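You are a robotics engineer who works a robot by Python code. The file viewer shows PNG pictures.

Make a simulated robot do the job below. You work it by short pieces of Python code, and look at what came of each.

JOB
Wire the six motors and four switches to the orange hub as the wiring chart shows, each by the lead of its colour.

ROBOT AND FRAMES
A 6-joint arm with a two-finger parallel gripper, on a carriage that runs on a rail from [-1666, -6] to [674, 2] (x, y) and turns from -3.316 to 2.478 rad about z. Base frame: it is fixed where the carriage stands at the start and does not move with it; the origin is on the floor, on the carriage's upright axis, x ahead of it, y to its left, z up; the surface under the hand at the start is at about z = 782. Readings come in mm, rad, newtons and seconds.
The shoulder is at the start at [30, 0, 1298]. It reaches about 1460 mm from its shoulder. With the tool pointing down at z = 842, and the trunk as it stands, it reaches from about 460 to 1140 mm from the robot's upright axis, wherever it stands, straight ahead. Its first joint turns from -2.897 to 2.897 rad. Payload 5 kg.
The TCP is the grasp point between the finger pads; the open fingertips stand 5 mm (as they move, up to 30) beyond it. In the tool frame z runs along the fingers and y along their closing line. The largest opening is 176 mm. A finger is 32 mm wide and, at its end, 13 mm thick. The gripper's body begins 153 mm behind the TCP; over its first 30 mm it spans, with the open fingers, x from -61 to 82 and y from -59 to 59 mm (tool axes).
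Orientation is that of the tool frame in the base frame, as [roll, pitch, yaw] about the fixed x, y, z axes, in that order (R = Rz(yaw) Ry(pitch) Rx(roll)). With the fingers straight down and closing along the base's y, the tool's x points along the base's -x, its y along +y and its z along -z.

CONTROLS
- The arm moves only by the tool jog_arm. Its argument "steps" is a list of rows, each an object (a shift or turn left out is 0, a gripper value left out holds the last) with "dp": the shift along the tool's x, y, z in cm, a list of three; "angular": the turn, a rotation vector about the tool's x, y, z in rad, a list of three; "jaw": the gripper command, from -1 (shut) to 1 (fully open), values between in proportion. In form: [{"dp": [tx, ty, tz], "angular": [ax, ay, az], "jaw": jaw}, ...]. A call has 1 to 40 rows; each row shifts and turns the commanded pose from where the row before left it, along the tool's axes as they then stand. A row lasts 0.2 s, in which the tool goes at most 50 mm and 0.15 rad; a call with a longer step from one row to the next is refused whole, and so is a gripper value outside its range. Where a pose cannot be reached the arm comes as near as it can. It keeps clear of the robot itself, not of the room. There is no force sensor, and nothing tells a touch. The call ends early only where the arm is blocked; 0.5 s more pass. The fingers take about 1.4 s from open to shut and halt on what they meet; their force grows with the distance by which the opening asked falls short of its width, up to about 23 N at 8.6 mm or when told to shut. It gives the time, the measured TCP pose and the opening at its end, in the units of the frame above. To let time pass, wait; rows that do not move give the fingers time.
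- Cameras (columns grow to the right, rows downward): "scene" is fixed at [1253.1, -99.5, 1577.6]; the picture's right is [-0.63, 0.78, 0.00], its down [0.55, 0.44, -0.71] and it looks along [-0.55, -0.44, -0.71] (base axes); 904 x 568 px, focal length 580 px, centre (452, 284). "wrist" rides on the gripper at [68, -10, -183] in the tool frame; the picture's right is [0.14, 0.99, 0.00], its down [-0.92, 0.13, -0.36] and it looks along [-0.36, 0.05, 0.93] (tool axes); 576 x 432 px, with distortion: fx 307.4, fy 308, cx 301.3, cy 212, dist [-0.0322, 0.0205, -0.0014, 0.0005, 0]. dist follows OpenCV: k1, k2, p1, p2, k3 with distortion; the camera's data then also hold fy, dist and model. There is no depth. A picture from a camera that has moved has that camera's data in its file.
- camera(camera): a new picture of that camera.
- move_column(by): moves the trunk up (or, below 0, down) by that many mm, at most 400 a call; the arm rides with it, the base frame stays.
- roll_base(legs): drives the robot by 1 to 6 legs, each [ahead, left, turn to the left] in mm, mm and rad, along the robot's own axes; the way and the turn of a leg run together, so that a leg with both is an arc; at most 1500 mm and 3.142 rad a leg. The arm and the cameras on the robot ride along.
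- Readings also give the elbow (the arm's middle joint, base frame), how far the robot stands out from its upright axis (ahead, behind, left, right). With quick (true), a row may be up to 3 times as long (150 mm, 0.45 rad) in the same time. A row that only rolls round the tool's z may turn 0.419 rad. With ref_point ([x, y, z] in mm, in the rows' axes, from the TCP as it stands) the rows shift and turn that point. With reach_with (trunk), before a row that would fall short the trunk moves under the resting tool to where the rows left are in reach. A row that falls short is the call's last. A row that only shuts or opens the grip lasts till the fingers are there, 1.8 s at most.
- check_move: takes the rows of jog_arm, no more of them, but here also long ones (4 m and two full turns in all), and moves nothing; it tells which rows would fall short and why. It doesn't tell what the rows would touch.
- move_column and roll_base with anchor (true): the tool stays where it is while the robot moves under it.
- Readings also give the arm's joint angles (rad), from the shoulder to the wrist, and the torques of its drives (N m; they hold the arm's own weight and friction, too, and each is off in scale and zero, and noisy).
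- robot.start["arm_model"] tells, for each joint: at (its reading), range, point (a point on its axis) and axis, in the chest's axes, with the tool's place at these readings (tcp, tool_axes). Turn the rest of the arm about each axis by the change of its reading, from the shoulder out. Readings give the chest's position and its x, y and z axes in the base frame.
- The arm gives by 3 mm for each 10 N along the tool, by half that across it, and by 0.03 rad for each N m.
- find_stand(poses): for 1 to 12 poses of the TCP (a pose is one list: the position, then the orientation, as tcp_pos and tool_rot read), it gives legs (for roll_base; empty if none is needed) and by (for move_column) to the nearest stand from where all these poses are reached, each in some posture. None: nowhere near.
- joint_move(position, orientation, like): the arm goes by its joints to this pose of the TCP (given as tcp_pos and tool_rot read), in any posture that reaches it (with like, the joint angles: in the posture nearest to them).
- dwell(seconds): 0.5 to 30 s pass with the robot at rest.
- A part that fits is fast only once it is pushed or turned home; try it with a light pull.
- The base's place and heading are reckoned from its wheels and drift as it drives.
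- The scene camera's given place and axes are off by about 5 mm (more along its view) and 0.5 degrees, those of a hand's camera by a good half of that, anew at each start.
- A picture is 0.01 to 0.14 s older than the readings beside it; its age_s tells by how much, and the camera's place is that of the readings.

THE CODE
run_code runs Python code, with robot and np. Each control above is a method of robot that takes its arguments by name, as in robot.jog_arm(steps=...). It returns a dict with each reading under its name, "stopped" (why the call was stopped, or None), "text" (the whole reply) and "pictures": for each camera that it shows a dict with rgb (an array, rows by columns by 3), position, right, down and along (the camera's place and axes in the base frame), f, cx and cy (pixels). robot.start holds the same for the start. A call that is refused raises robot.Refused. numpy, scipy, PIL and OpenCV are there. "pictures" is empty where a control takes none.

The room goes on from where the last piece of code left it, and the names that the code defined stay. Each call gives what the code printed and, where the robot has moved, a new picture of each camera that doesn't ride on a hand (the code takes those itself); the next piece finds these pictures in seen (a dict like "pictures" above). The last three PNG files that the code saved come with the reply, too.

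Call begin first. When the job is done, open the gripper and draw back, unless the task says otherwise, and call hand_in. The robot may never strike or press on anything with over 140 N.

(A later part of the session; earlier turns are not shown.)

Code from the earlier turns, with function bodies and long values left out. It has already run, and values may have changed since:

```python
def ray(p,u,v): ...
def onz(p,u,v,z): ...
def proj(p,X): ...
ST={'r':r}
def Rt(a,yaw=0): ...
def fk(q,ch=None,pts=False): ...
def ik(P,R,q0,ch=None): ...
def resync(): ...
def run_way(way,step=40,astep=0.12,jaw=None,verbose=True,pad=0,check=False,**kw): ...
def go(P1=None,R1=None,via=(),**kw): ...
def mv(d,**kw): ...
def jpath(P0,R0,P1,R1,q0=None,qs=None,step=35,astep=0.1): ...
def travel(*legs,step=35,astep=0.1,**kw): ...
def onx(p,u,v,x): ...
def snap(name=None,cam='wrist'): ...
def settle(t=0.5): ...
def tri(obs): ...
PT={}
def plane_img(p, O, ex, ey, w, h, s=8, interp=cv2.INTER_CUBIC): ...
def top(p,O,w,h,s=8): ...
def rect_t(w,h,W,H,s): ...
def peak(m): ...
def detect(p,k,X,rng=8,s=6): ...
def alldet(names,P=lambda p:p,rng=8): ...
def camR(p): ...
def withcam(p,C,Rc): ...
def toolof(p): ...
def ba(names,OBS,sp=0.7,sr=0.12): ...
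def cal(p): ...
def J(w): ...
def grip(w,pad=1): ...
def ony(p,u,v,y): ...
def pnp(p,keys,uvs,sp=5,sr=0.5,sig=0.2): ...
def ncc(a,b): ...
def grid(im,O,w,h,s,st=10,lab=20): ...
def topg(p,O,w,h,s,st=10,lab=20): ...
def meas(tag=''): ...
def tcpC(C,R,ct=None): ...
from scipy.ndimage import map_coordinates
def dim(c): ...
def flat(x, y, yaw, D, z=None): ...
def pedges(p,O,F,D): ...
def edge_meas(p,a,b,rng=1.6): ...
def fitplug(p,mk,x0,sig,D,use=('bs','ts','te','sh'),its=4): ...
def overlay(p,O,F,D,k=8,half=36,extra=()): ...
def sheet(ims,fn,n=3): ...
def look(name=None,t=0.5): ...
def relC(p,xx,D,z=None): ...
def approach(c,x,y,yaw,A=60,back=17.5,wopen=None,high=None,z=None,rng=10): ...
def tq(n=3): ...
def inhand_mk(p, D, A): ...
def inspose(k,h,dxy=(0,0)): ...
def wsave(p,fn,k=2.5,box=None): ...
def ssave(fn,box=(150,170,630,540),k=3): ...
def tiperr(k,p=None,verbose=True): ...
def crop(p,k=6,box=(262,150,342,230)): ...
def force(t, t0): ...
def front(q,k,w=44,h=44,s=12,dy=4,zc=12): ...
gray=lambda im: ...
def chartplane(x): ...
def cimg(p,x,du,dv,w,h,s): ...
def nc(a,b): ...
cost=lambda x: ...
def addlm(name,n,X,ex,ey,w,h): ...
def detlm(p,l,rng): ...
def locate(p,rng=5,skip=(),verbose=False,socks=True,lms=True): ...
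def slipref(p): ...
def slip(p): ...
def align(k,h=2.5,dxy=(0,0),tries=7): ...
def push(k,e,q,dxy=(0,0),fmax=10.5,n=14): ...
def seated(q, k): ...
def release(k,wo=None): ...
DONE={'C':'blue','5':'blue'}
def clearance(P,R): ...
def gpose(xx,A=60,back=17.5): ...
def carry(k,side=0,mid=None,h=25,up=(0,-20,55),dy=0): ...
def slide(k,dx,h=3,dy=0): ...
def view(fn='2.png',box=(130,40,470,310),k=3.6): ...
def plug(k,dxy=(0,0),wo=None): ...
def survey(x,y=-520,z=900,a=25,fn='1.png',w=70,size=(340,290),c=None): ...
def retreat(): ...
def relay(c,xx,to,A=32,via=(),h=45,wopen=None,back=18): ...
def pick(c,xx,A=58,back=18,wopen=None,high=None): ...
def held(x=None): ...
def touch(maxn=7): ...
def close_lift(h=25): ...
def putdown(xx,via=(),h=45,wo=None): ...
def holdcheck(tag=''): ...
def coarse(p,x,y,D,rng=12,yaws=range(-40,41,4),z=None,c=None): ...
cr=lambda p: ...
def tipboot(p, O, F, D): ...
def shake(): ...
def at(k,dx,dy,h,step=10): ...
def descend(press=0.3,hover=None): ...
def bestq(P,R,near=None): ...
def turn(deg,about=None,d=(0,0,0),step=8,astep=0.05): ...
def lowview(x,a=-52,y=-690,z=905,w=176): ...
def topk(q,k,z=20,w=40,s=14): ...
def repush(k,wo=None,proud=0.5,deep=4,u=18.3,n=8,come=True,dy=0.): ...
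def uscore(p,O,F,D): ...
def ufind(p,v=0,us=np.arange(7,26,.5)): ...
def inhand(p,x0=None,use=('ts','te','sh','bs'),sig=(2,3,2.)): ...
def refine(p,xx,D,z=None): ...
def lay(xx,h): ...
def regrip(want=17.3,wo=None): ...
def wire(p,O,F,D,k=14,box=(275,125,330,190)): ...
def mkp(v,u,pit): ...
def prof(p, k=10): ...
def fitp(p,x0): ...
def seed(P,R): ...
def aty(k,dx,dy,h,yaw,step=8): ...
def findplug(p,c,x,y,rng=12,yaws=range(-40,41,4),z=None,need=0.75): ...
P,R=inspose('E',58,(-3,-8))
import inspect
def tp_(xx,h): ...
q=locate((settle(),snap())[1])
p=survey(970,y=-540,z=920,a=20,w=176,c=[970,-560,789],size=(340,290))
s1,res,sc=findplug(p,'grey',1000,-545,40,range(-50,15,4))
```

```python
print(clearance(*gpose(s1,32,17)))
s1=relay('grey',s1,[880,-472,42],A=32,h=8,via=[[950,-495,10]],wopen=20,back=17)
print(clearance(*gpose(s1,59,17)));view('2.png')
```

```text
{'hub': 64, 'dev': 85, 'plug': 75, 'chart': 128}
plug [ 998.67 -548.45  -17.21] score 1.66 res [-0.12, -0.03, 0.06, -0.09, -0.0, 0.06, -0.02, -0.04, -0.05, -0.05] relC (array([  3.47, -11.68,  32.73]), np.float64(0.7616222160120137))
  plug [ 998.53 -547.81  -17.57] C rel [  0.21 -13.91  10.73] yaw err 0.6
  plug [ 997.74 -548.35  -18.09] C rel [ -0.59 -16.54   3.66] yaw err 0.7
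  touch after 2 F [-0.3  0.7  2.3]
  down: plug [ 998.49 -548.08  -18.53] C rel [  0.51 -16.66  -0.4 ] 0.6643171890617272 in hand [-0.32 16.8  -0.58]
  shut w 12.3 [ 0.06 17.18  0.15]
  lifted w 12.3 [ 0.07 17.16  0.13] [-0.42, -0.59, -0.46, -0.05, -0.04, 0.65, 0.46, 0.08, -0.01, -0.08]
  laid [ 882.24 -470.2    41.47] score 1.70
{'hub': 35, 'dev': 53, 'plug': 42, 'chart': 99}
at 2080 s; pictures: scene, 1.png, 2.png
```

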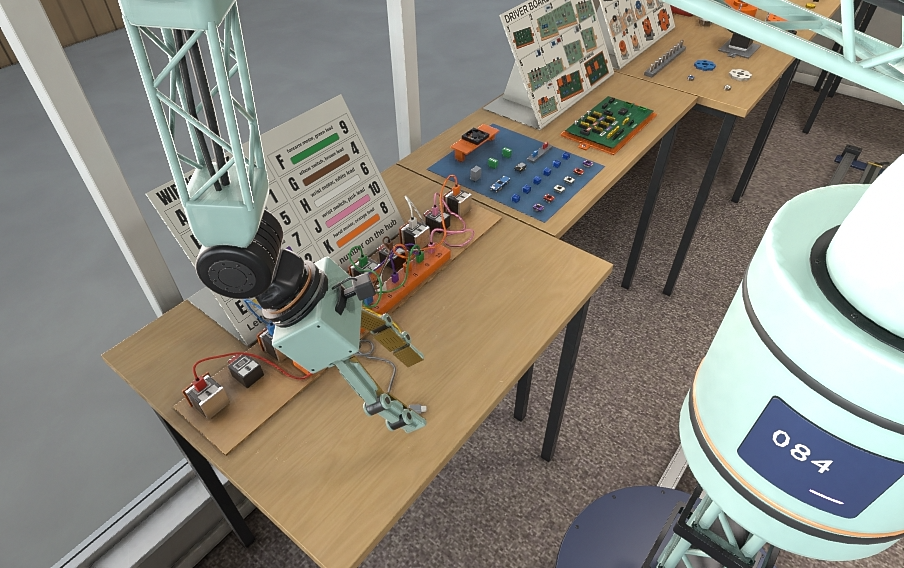

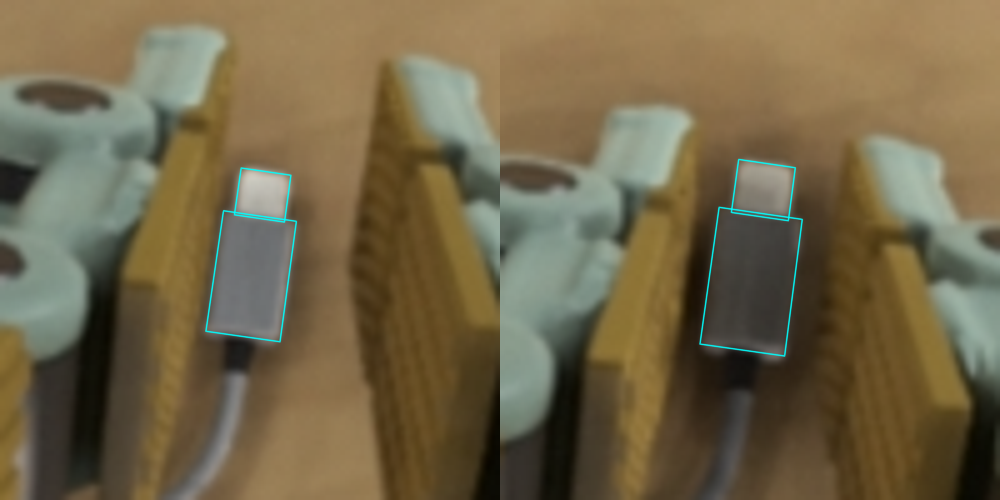

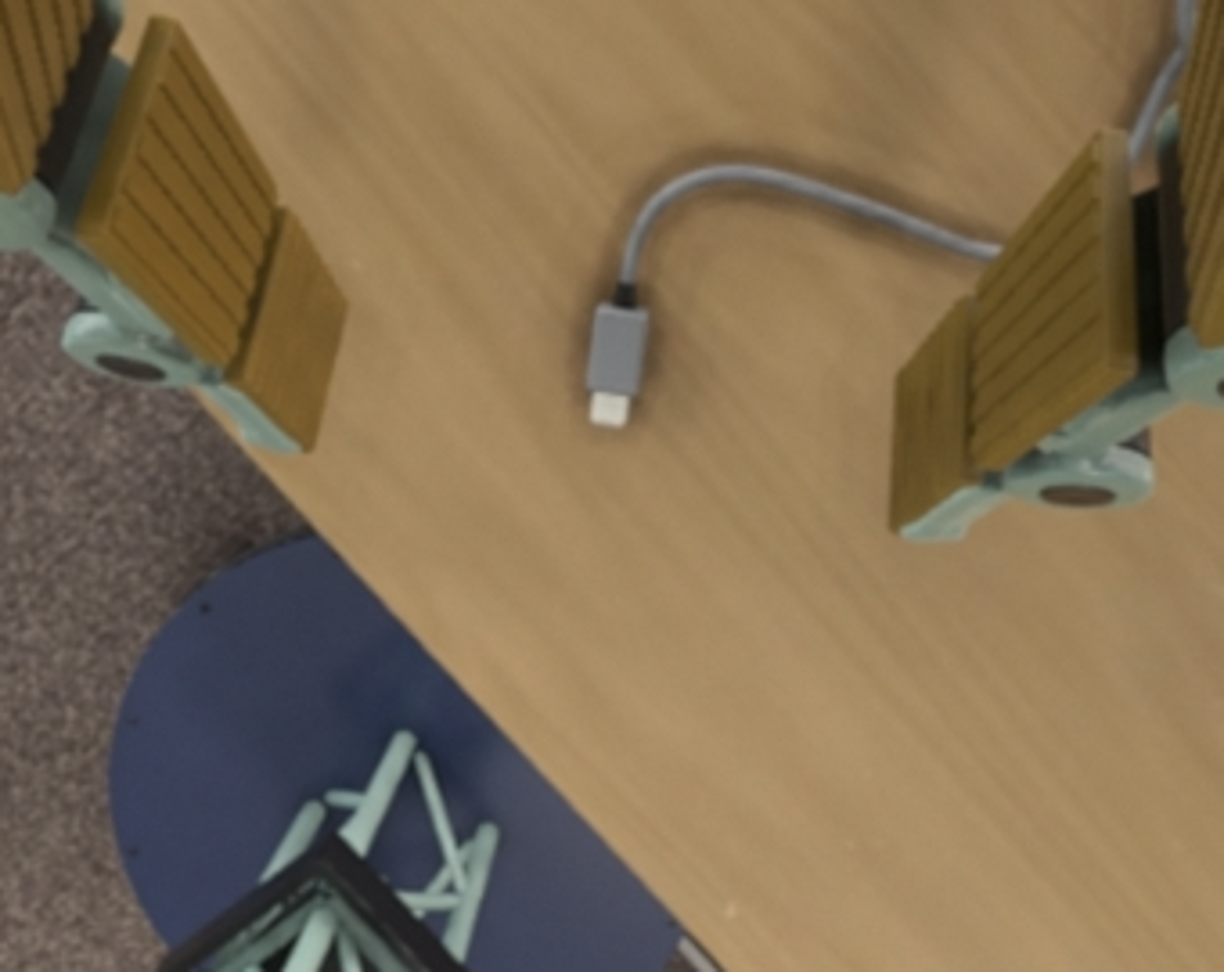

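```python
pick('grey',s1,A=59,back=17,wopen=20)
holdcheck();shake();holdcheck()
```

```text
clear {'hub': 35, 'dev': 53, 'plug': 42, 'chart': 99}
plug [ 882.83 -469.62   42.54] score 1.51 res [-0.14, -1.03, 0.03, 0.27, -0.26, 0.49, 0.18, 0.04, -0.19, 0.18] relC (array([  5.99, -15.18,  34.41]), np.float64(-1.0864262851343423))
  plug [ 882.9  -469.79   33.98] C rel [  1.45 -17.52  11.59] yaw err 8.9
  plug [ 881.57 -471.56   40.96] C rel [  0.19 -15.92   2.56] yaw err -6.6
  touch after 1 F [-0.5  0.5  2.3]
  down: plug [ 883.5  -471.41   40.88] C rel [  0.23 -15.64  -0.82] 0.2879302607809416 in hand [ 0.02 16.29 -0.43]
  shut w 11.9 [-0.21 17.05  0.03]
  lifted w 11.9 [-0.15 17.09 -0.03] [0.27, 0.39, 1.07, 0.31, -0.06, 0.36, -0.3, 0.6, -0.34, 0.24]
  hold  w 11.9 u 17.22
  hold  w 11.9 u 17.24
at 2097 s; pictures: scene, 1.png
```

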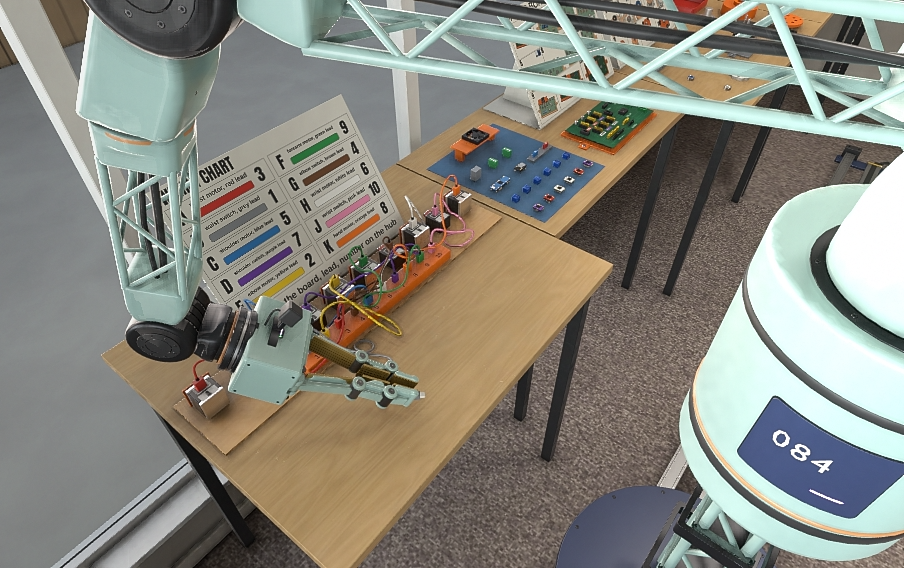

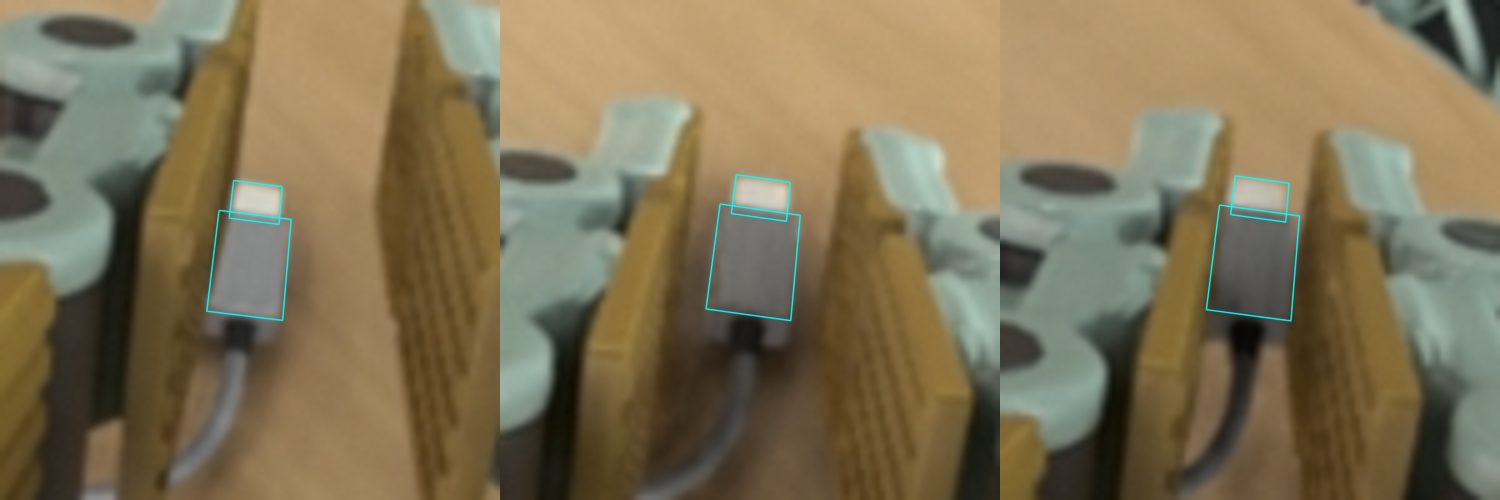

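```python
qA=q
mv([0,0,35],step=15,verbose=False)
travel(([935,-520,880],Rt(35,15)),([1000,-590,890],Rt(0,0)),step=22,astep=0.08,verbose=False)
holdcheck()
P,R=inspose('B',35,(25,85));travel((P,R),step=20,astep=0.08,verbose=False)
e,re,qB=tiperr('B');wsave(qB,'1.png');ssave('2.png',box=(170,270,440,500),k=4)
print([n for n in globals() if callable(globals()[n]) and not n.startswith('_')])
```

```text
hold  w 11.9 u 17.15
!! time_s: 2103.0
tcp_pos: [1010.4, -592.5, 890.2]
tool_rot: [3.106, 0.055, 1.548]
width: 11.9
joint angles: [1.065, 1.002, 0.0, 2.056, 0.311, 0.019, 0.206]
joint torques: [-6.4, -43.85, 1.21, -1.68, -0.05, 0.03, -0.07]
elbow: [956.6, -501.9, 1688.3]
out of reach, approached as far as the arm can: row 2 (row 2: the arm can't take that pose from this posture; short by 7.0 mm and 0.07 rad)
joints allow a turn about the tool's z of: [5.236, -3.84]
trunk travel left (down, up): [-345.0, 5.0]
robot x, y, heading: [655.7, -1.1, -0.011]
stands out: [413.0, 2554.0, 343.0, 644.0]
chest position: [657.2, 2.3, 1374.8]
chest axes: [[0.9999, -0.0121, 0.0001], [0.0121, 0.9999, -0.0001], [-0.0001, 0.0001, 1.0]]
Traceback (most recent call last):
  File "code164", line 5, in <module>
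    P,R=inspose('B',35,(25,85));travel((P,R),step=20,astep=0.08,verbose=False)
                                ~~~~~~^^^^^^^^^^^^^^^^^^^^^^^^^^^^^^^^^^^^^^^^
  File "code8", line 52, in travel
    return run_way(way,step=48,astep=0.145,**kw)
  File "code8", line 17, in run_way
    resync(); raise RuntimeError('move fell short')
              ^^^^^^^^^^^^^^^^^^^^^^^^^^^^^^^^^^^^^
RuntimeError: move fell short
at 2103 s; pictures: scene
```

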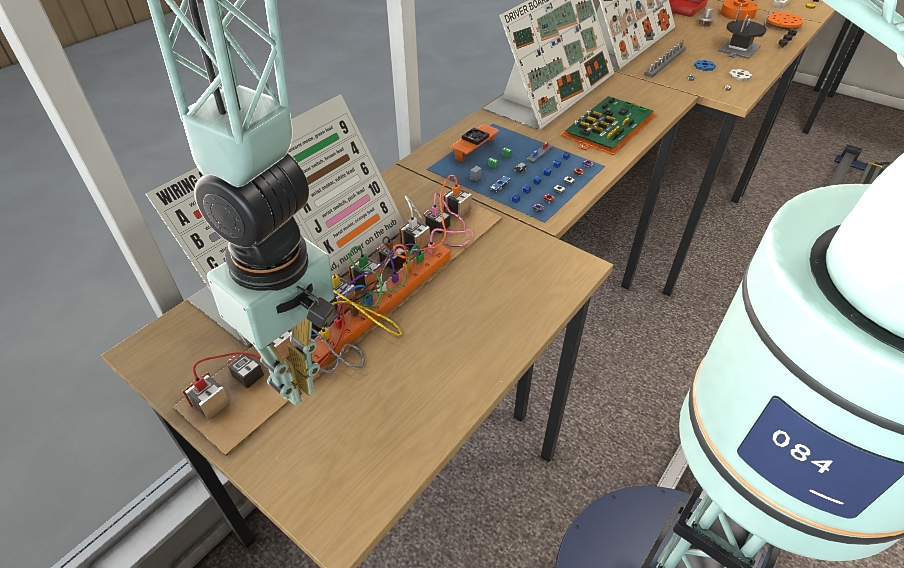

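```python
P,R=inspose('B',35,(25,85));print(P,bestq(P,R))
q0=np.array(ST['r']['joint angles']);print(q0,fk(q0)[0])
for d in(-.1,-.2,-.3,.2):
    q1=q0.copy();q1[5]+=d;print(d,fk(q1)[0],fk(q1)[1][:,2])
```

```text
[1038.68 -637.63  891.08] [array([ 0.92,  1.07,  0.  ,  2.18,  0.55, -0.63,  0.11])]
[1.06 1.   0.   2.06 0.31 0.02 0.21] [1010.02 -593.87  889.56]
-0.1 [1015.97 -626.41  893.25] [ 0.05 -0.15 -0.99]
-0.2 [1021.74 -658.45  900.22] [ 0.07 -0.25 -0.97]
-0.3 [1027.28 -689.65  910.4 ] [ 0.09 -0.34 -0.94]
0.2 [ 997.82 -528.57  892.15] [-0.    0.14 -0.99]
at 2103 s; pictures: none, as the robot has not moved
```

```python
way=[]
for d in(-.06,-.12,-.18,-.24):
    q1=q0.copy();q1[5]+=d;Pq,Rq=fk(q1)[:2];way.append((Pq,Rq))
run_way(way,step=48,astep=0.145);print(ST['r']['joint angles'])
P,R=inspose('B',35,(25,85));travel((P,R),step=20,astep=0.08,verbose=False)
holdcheck()
e,re,qB=tiperr('B');wsave(qB,'1.png');ssave('2.png',box=(170,270,440,500),k=4)
```

```text
t 2104.6 cmd [1023.99 -671.04  903.91] err [-0.49 -1.76  0.99] rerr [ 0.09 -0.23  0.19] w 11.9
[1.068, 1.002, 0.0, 2.053, 0.288, -0.218, 0.223]
  hold  w 11.9 u 17.20
  tip-socket [25.22 83.91 34.9 ] rot [ 0.14 -0.03 -0.1 ] n 12 rms 0.05 tq [-7.13, -40.56, 0.66, 0.95, 0.41, -1.02, 0.2]
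at 2107 s; pictures: scene, 1.png, 2.png
```

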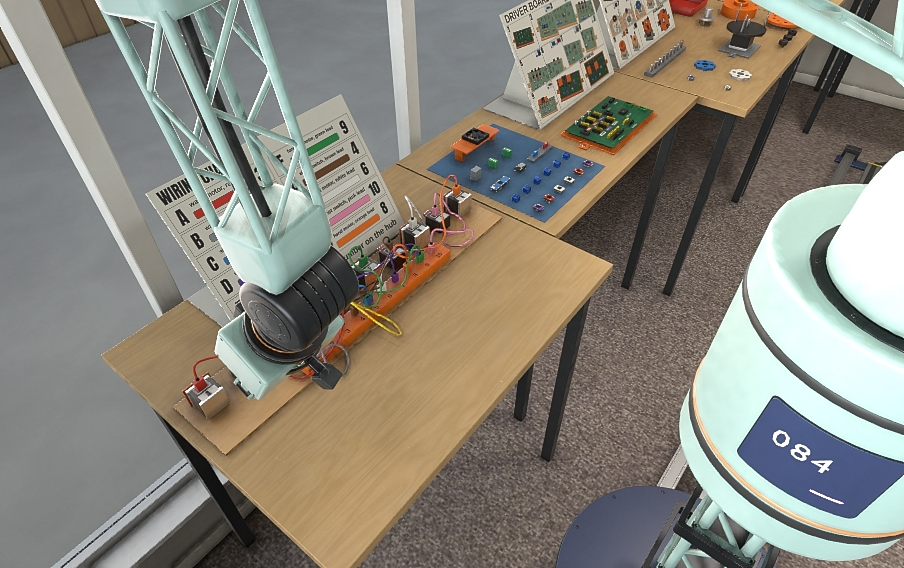

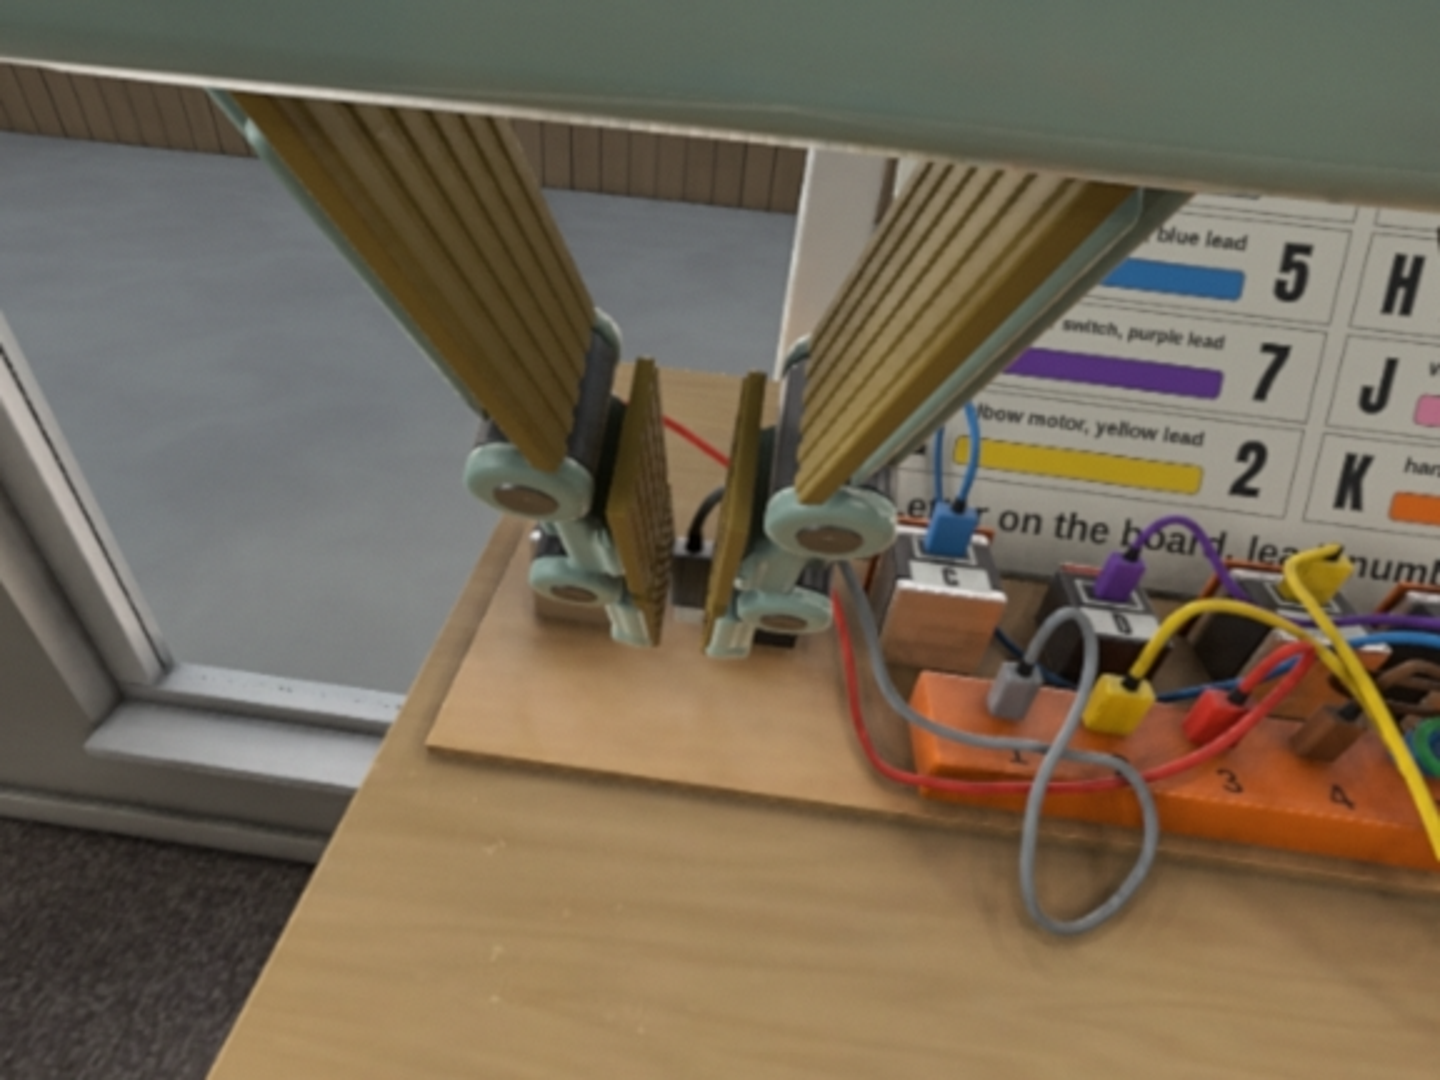

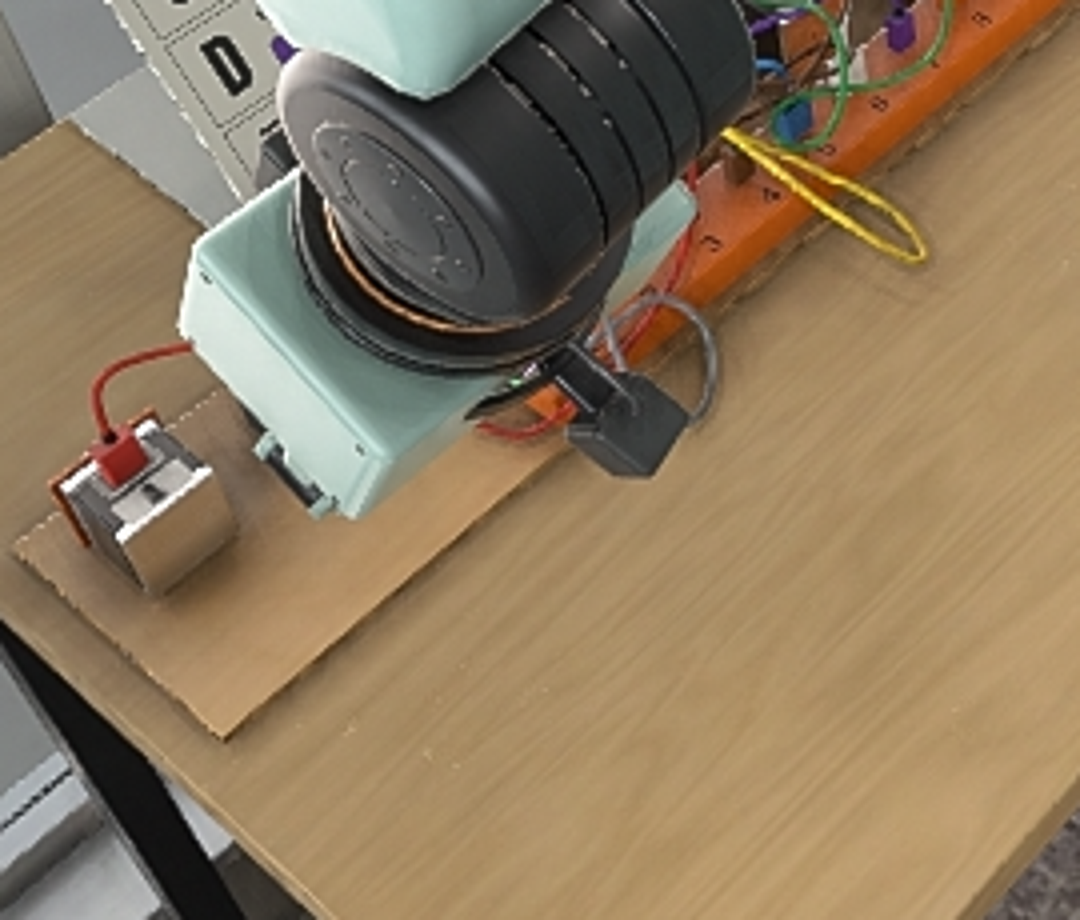

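```python
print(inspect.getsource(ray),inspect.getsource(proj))
S=seen['scene']
def sp(X):
    d=np.array(X,float)-np.array(S['position']);return np.array([S['cx']+S['f']*(d@np.array(S['right']))/(d@np.array(S['along'])),S['cy']+S['f']*(d@np.array(S['down']))/(d@np.array(S['along']))])
o=np.array([170+291/4-.5,270+376/4-.5])-sp(PT['B']);print(o, np.array([170+558/4-.5,270+325/4-.5])-sp(PT['1']))
pl=np.array([(105,430),(98,390),(120,362),(180,348),(265,335),(330,340),(380,362),(430,398),(480,425),(530,432)])/4+[169.5,269.5]
pl=np.concatenate([np.linspace(pl[i],pl[i+1],30) for i in range(len(pl)-1)])
for u in [(530,497),(550,491),(600,515),(650,547),(675,564),(700,585),(730,625),(750,670),(760,720),(768,790)]:
    best=min(((np.linalg.norm(pl-(sp(onz(qA,u[0]/2.5-.3,u[1]/2.5-.3,z))+o),axis=1).min(),z) for z in range(785,905)))
    print(u,best,onz(qA,u[0]/2.5-.3,u[1]/2.5-.3,best[1])-PT['B'])
```

```text
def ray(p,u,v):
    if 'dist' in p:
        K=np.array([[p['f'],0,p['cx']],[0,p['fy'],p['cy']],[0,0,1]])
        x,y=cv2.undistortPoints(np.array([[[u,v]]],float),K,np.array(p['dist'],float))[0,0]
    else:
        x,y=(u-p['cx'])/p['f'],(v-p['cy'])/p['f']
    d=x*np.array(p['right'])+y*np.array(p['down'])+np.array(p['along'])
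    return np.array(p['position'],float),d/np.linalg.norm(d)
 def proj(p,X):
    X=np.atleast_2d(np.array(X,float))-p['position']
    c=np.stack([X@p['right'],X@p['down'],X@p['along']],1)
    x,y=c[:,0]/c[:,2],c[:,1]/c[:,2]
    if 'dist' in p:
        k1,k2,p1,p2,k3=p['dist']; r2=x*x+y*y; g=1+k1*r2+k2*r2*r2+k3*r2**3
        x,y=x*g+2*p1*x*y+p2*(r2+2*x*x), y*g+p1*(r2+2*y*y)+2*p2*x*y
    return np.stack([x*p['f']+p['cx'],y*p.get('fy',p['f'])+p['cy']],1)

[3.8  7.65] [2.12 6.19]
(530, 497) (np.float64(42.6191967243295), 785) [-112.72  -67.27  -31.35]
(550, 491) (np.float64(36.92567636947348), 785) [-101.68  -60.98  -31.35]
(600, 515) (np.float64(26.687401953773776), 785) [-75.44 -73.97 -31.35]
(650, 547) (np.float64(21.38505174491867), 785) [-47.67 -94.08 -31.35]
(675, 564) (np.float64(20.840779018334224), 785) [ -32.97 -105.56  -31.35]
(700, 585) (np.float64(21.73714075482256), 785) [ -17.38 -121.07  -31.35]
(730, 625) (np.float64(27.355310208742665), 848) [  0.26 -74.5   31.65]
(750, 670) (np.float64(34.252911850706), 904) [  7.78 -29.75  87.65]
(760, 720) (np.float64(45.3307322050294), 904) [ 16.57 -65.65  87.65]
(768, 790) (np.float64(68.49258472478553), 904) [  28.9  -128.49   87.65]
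at 2107 s; pictures: none, as the robot has not moved
```

```python
fl=lambda u:(575-(u[0]/2.5-.3),431-(u[1]/2.5-.3))
print(onz(qA,*fl((684,611)),816.5)-PT['B'])
for u in [(530,497),(550,491),(600,515),(650,547),(675,564),(700,585),(730,625),(750,670),(760,720),(768,790)]:
    best=min(((np.linalg.norm(pl-(sp(onz(qA,*fl(u),z))+o),axis=1).min(),z) for z in range(785,905)))
    print(u,np.round(best,1),onz(qA,*fl(u),best[1])-PT['B'])
```

```text
[ 1.34 -0.15  0.15]
(530, 497) [  0.1 870. ] [68.09 -4.14 53.65]
(550, 491) [  0.1 899. ] [50.79 22.78 82.65]
(600, 515) [  0.1 812. ] [ 52.13 -59.93  -4.35]
(650, 547) [  0.1 863. ] [16.36  8.57 46.65]
(675, 564) [  0. 856.] [ 5.87  9.39 39.65]
(700, 585) [  0.1 842. ] [-4.89  6.21 25.65]
(730, 625) [  0. 828.] [-19.54  13.89  11.65]
(750, 670) [  0.2 808. ] [-30.81  20.89  -8.35]
(760, 720) [  0.2 790. ] [-38.16  33.62 -26.35]
(768, 790) [  0. 795.] [-42.88  69.01 -21.35]
at 2107 s; pictures: none, as the robot has not moved
```

```python
at('B',78,95,20,step=15)
e,re,qC=tiperr('B');wsave(qC,'1.png')
def redmask(p):
    a=p['rgb'].astype(int);return (a[...,0]>110)&(a[...,0]-a[...,1]>75)&(a[...,1]<75)&(np.abs(a[...,1]-a[...,2])<22)
from scipy.ndimage import distance_transform_edt as edt
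dC=edt(~redmask(qC))
for u in [(600,515),(650,547),(675,564),(700,585),(715,603),(730,625),(750,670),(760,720)]:
    zs=np.arange(785,905);X=np.array([onz(qA,*fl(u),z) for z in zs]);uv=proj(qC,X);d=map_coordinates(dC,[uv[:,1],uv[:,0]],order=1,cval=99)
    ok=zs[d<.8];print(u,ok, X[d<.8].mean(0)-PT['B'] if len(ok) else None)
```

```text
tip-socket [77.95 94.34 20.44] rot [-0.02 -0.6   0.29] n 5 rms 0.05 tq [-7.11, -42.02, 1.2, 0.0, -0.1, -0.95, 0.32]
(600, 515) [] None
(650, 547) [] None
(675, 564) [] None
(700, 585) [839 840 841 842] [-4.84  4.85 24.15]
(715, 603) [832 833 834 835] [-12.05   7.58  17.15]
(730, 625) [822 823 824 825 826 827 828] [-19.61  11.41   8.65]
(750, 670) [808 809 810 811 812 813] [-30.65  22.74  -5.85]
(760, 720) [795 796 797 798 799 800 801] [-37.48  38.83 -18.35]
at 2109 s; pictures: scene, 1.png
```

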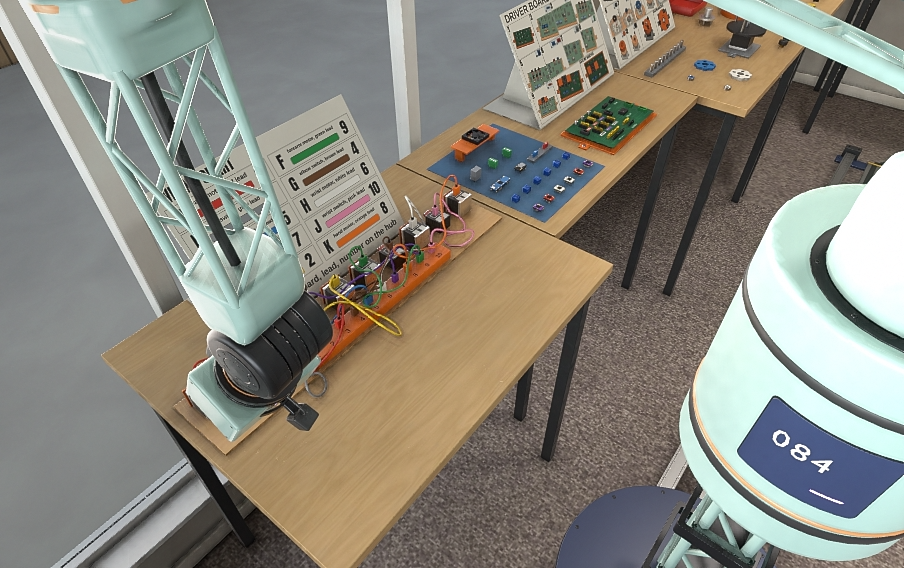

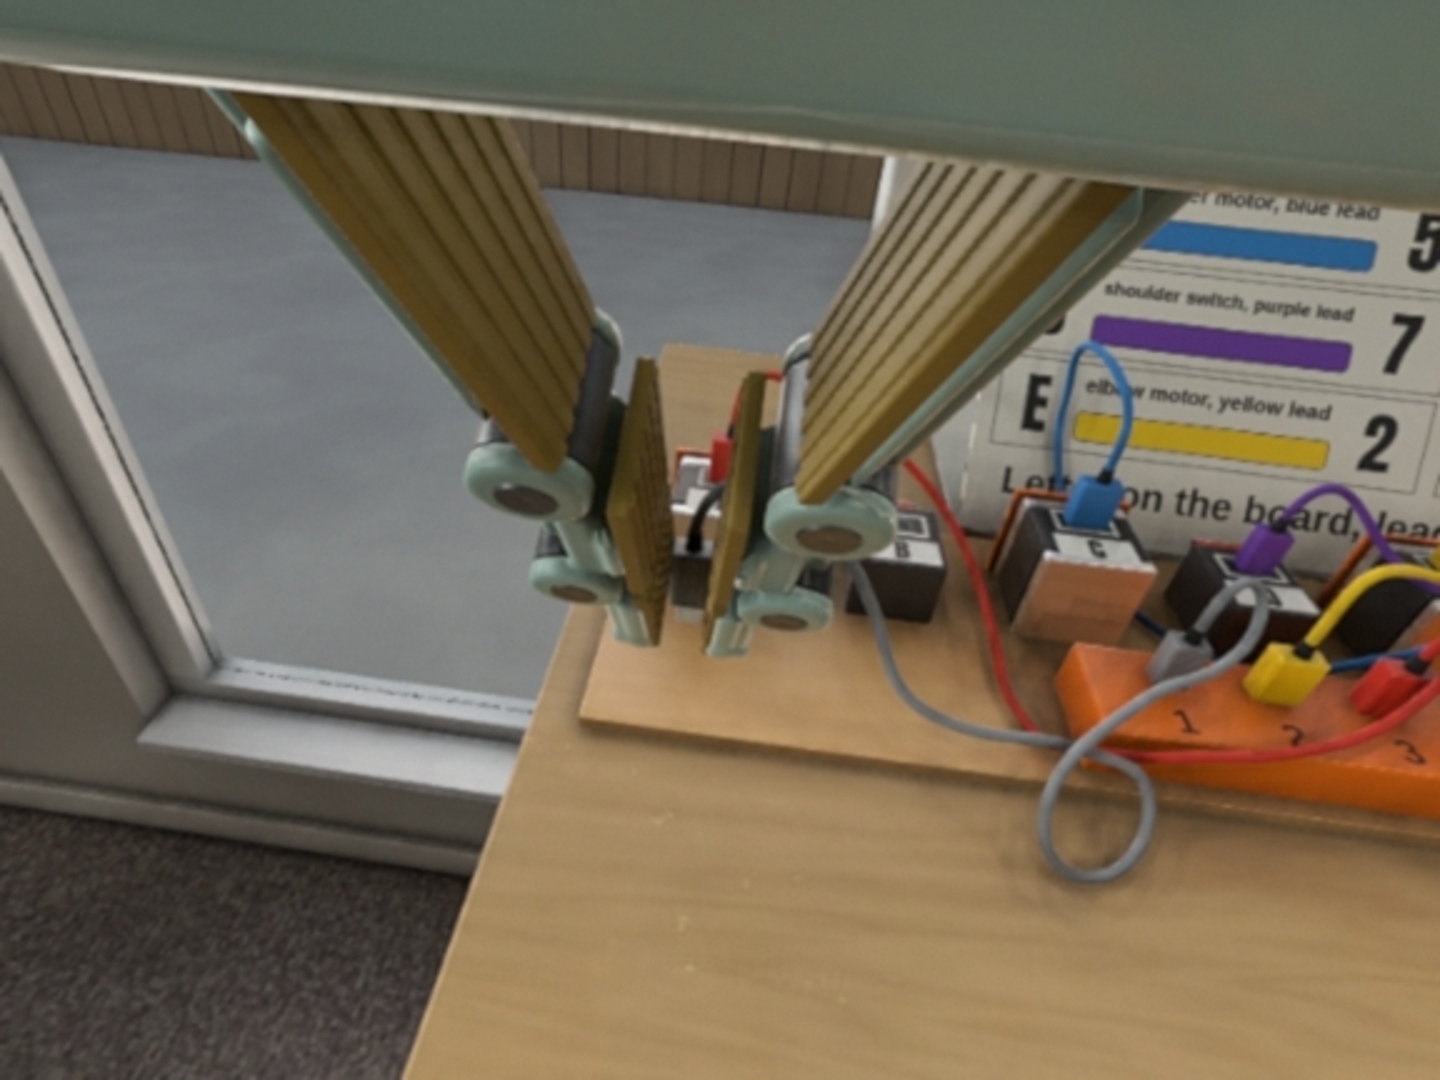

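```python
at('B',30,75,18,step=15);at('B',10,50,10,step=10)
e,re,q=tiperr('B');off=e-[10,50,10]
at('B',8-off[0],22-off[1],7-off[2],step=6);e,re,q=tiperr('B');view('1.png')
at('B',6-off[0],2-off[1],6-off[2],step=4);e,re,q=tiperr('B');view('2.png');holdcheck()
```

```text
tip-socket [10.03 49.45 10.13] rot [ 0.02 -0.42  0.21] n 7 rms 0.07 tq [-5.44, -43.69, 0.58, 1.45, 0.29, -0.74, 0.24]
  tip-socket [ 8.01 22.23  6.57] rot [-0.02 -0.42  0.23] n 8 rms 0.06 tq [-7.24, -42.87, 1.58, 0.75, 0.03, -1.13, 0.12]
  tip-socket [6.43 1.65 4.75] rot [-0.02 -0.39  0.22] n 9 rms 0.06 tq [-6.22, -44.19, 3.47, -0.85, -0.05, -1.06, 0.23]
  hold  w 11.9 u 17.21
at 2117 s; pictures: scene, 1.png, 2.png
```

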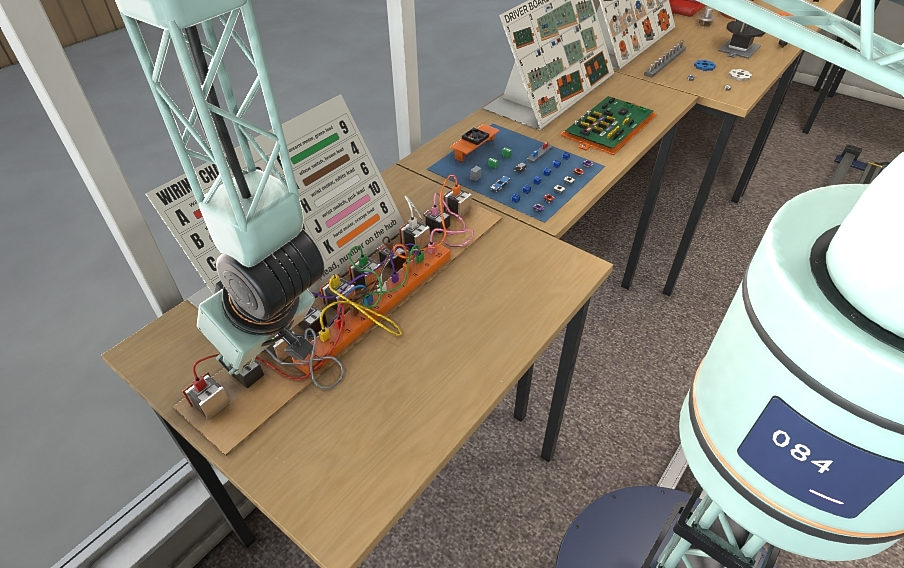

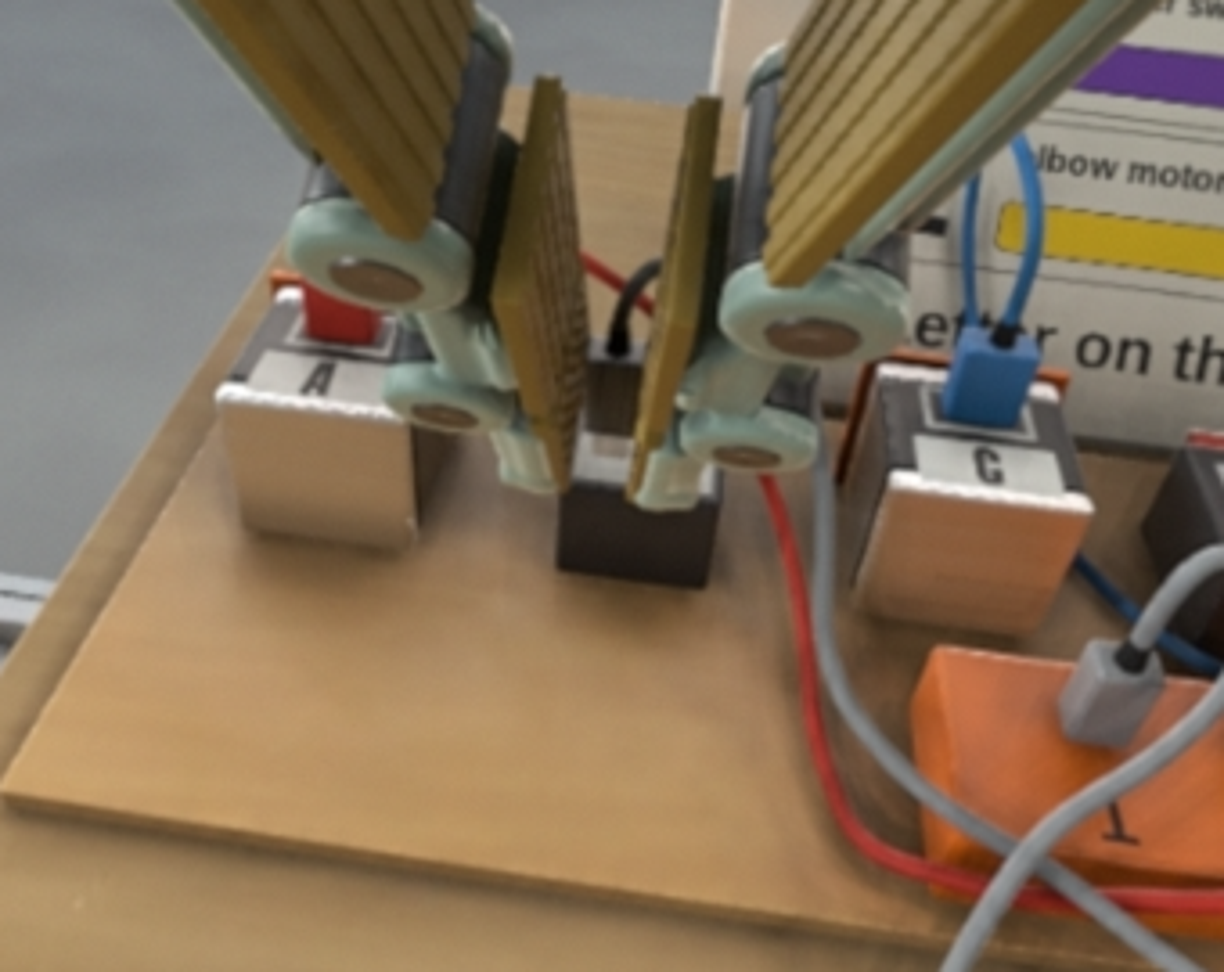

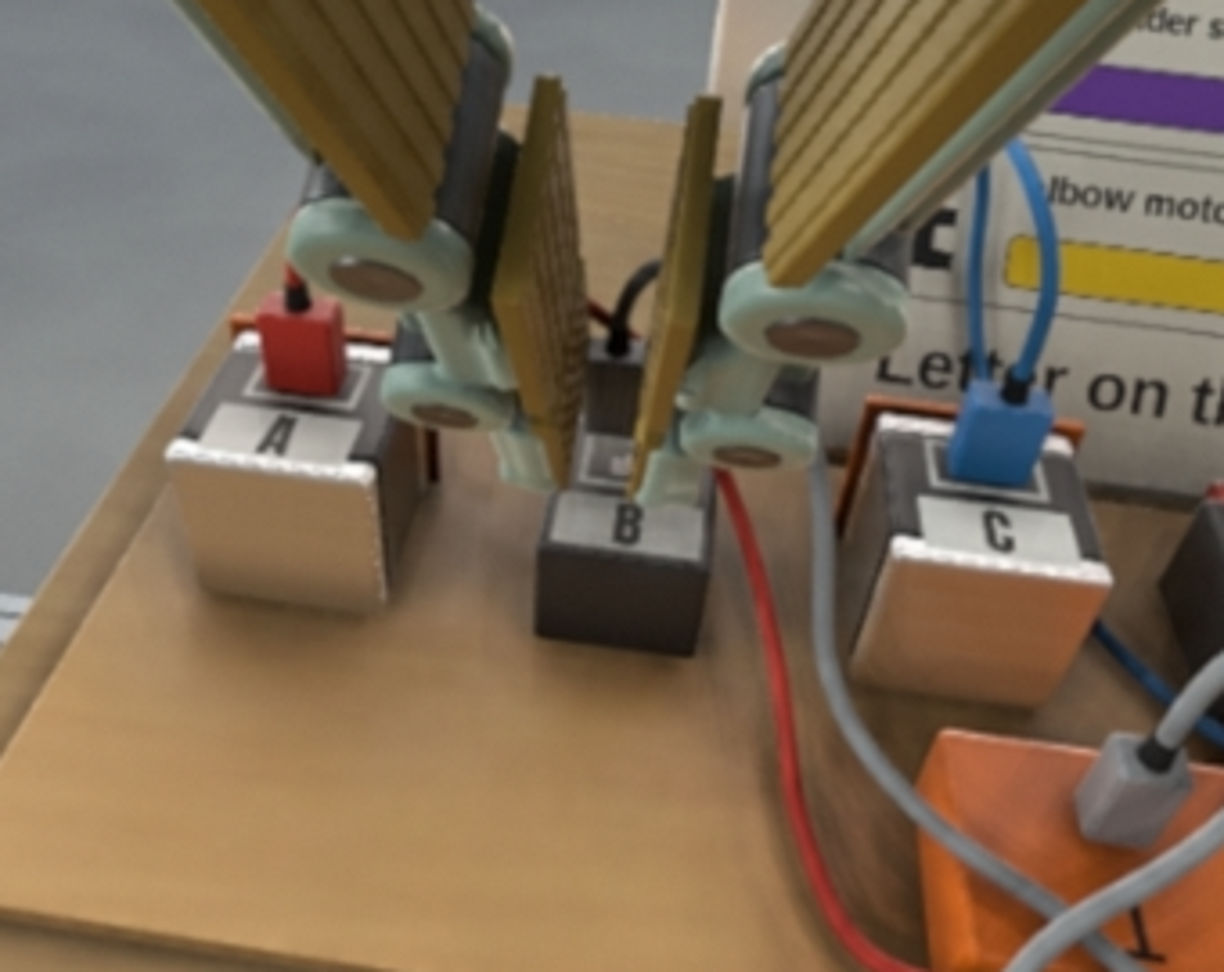

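```python
at('B',0-off[0],-3-off[1],6-off[2],step=3);holdcheck()
print(plug('B',wo=19))
```

```text
hold  w 11.9 u 17.18
  aligned after 2 [ 0.23 -0.25  2.69] rot [ 0.09  0.3  -0.3 ] n 10 rms 0.06
  cmd 1.2 tip [0.34 0.09 1.46] slip -0.1 (0.98) depth 1.4 F [-0.2  2.8  3.8] n 9
  cmd -0.3 tip [0.41 0.17 0.15] slip -0.1 (0.98) depth 0.1 F [0.3 0.7 3.2] n 9
  cmd -1.8 tip [ 0.28 -0.09 -0.86] slip -0.1 (0.98) depth -0.9 F [ 0.9 -0.5  2.7] n 9
  cmd -3.3 tip [ 0.27 -0.08 -1.04] slip -0.1 (0.98) depth -1.1 F [ 1.  -0.7  3.1] n 9
  cmd -4.8 tip [ 0.37  0.06 -2.05] slip -0.1 (0.98) depth -2.1 F [0.7 1.5 6.8] n 9
  cmd -6.3 tip [ 0.36 -0.03 -2.76] slip -0.1 (0.98) depth -2.8 F [0.3 0.1 5.7] n 9
  cmd -7.8 tip [ 0.51  0.05 -4.44] slip -0.1 (0.98) depth -4.5 F [0.2 1.6 7.2] n 9
  cmd -9.3 tip [ 0.36  0.11 -6.19] slip -0.0 (0.98) depth -6.2 F [1.1 3.5 8.3] n 9
  cmd -10.8 tip [ 0.35  0.03 -7.12] slip -0.0 (0.98) depth -7.1 F [0.1 0.7 6. ] n 9
  cmd -12.3 tip [ 0.34  0.01 -7.12] slip -0.0 (0.98) depth -7.1 F [-1.   0.1  7.4] n 9
  cmd -13.8 tip [ 0.11 -0.25 -7.57] slip -0.0 (0.98) depth -7.6 F [-1.7  1.4 13.4] n 8
  cmd -15.3 tip [ 0.18 -0.22 -7.81] slip 0.4 (0.98) depth -7.4 F [-0.6 -0.6 12.1] n 9
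  -> home
  released; seat [-1.35, 13, 0.31, 13]
  seat [-1.25, 26, 2.13, 0]
home
at 2145 s; pictures: scene, 1.png
```

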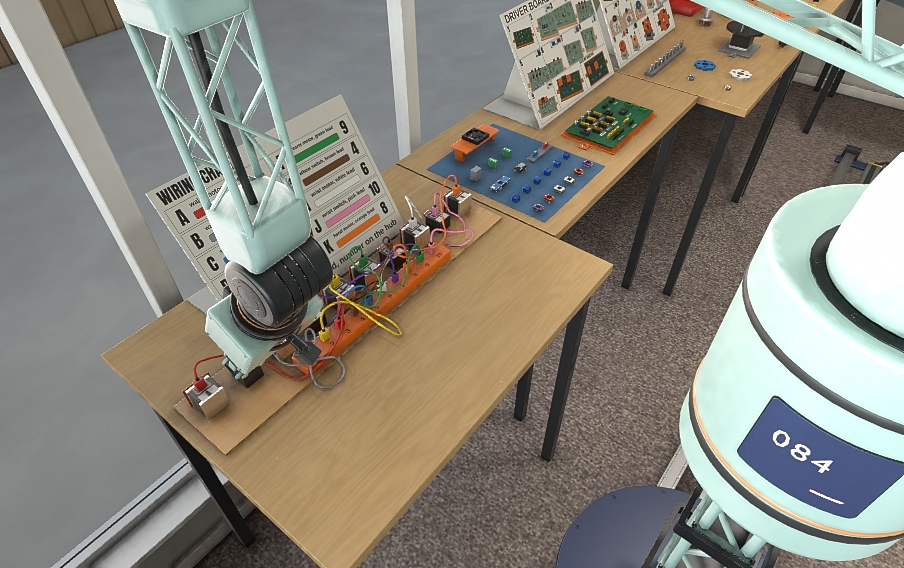

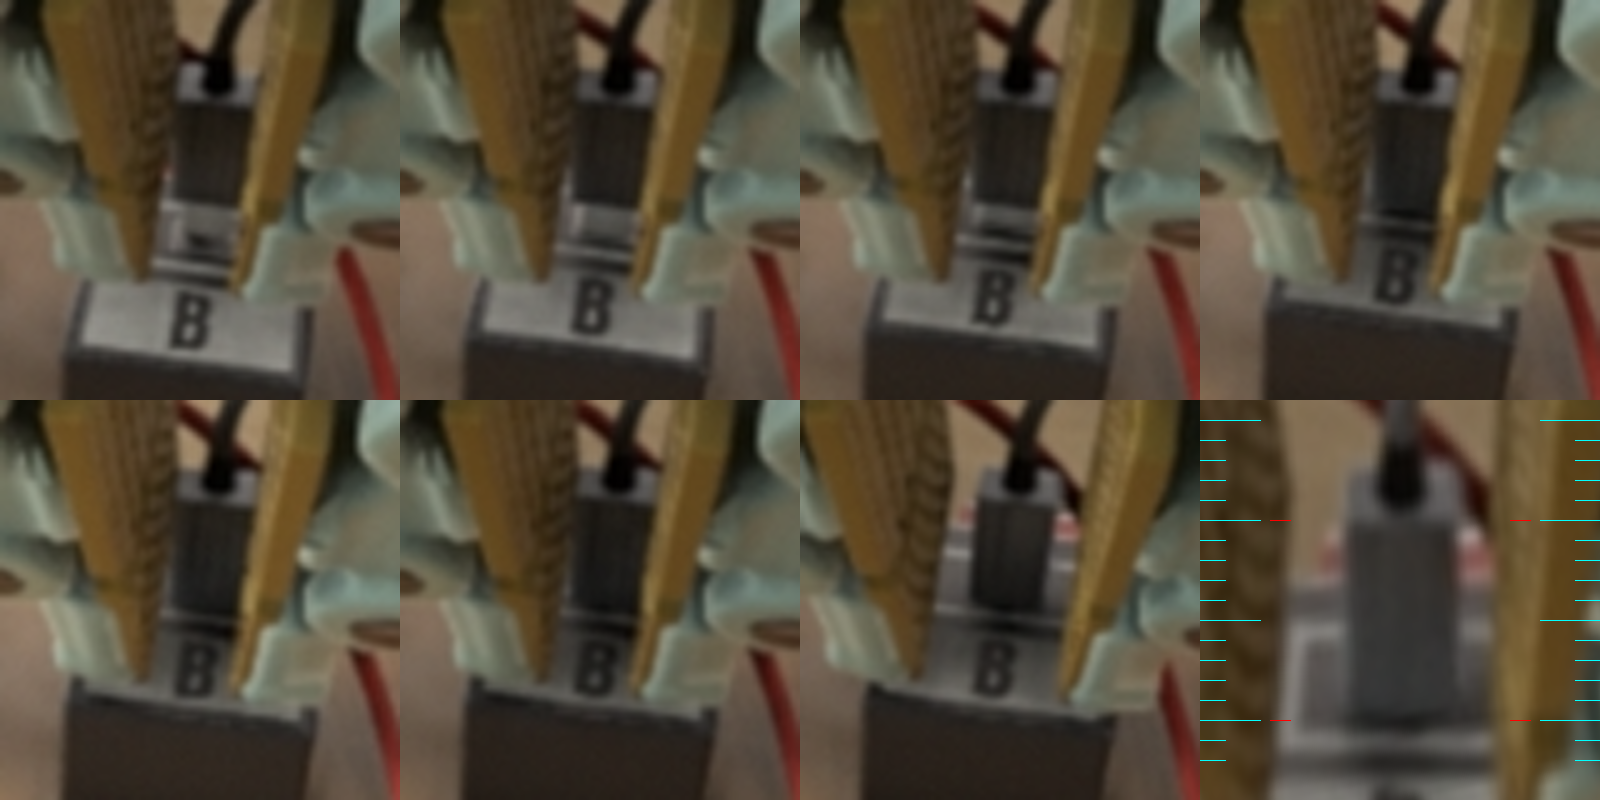

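```python
mv([0,12,18],step=8,verbose=False);mv([4,20,35],step=10,verbose=False);view('2.png')
mv([0,0,25],verbose=False)
q=lowview(1010,-55,-700,900);wsave(q,'3.png')
ks=['A','B','C','D','1','2','3']
print({k:seated(q,k) for k in ks});sheet([front(q,k,40,40,10) for k in ks],'1.png',4)
```

```text
{'A': [-0.24, 31, 0.04, 18], 'B': [-0.67, 26, 1.58, 19], 'C': [-0.43, 34, 1.49, 15], 'D': [-0.59, 36, 1.41, 20], '1': [-0.48, 16, 1.54, 0], '2': [0.12, 18, 1.53, 0], '3': [0.14, 4, 1.5, 0]}
at 2150 s; pictures: scene, 2.png, 3.png, 1.png
```

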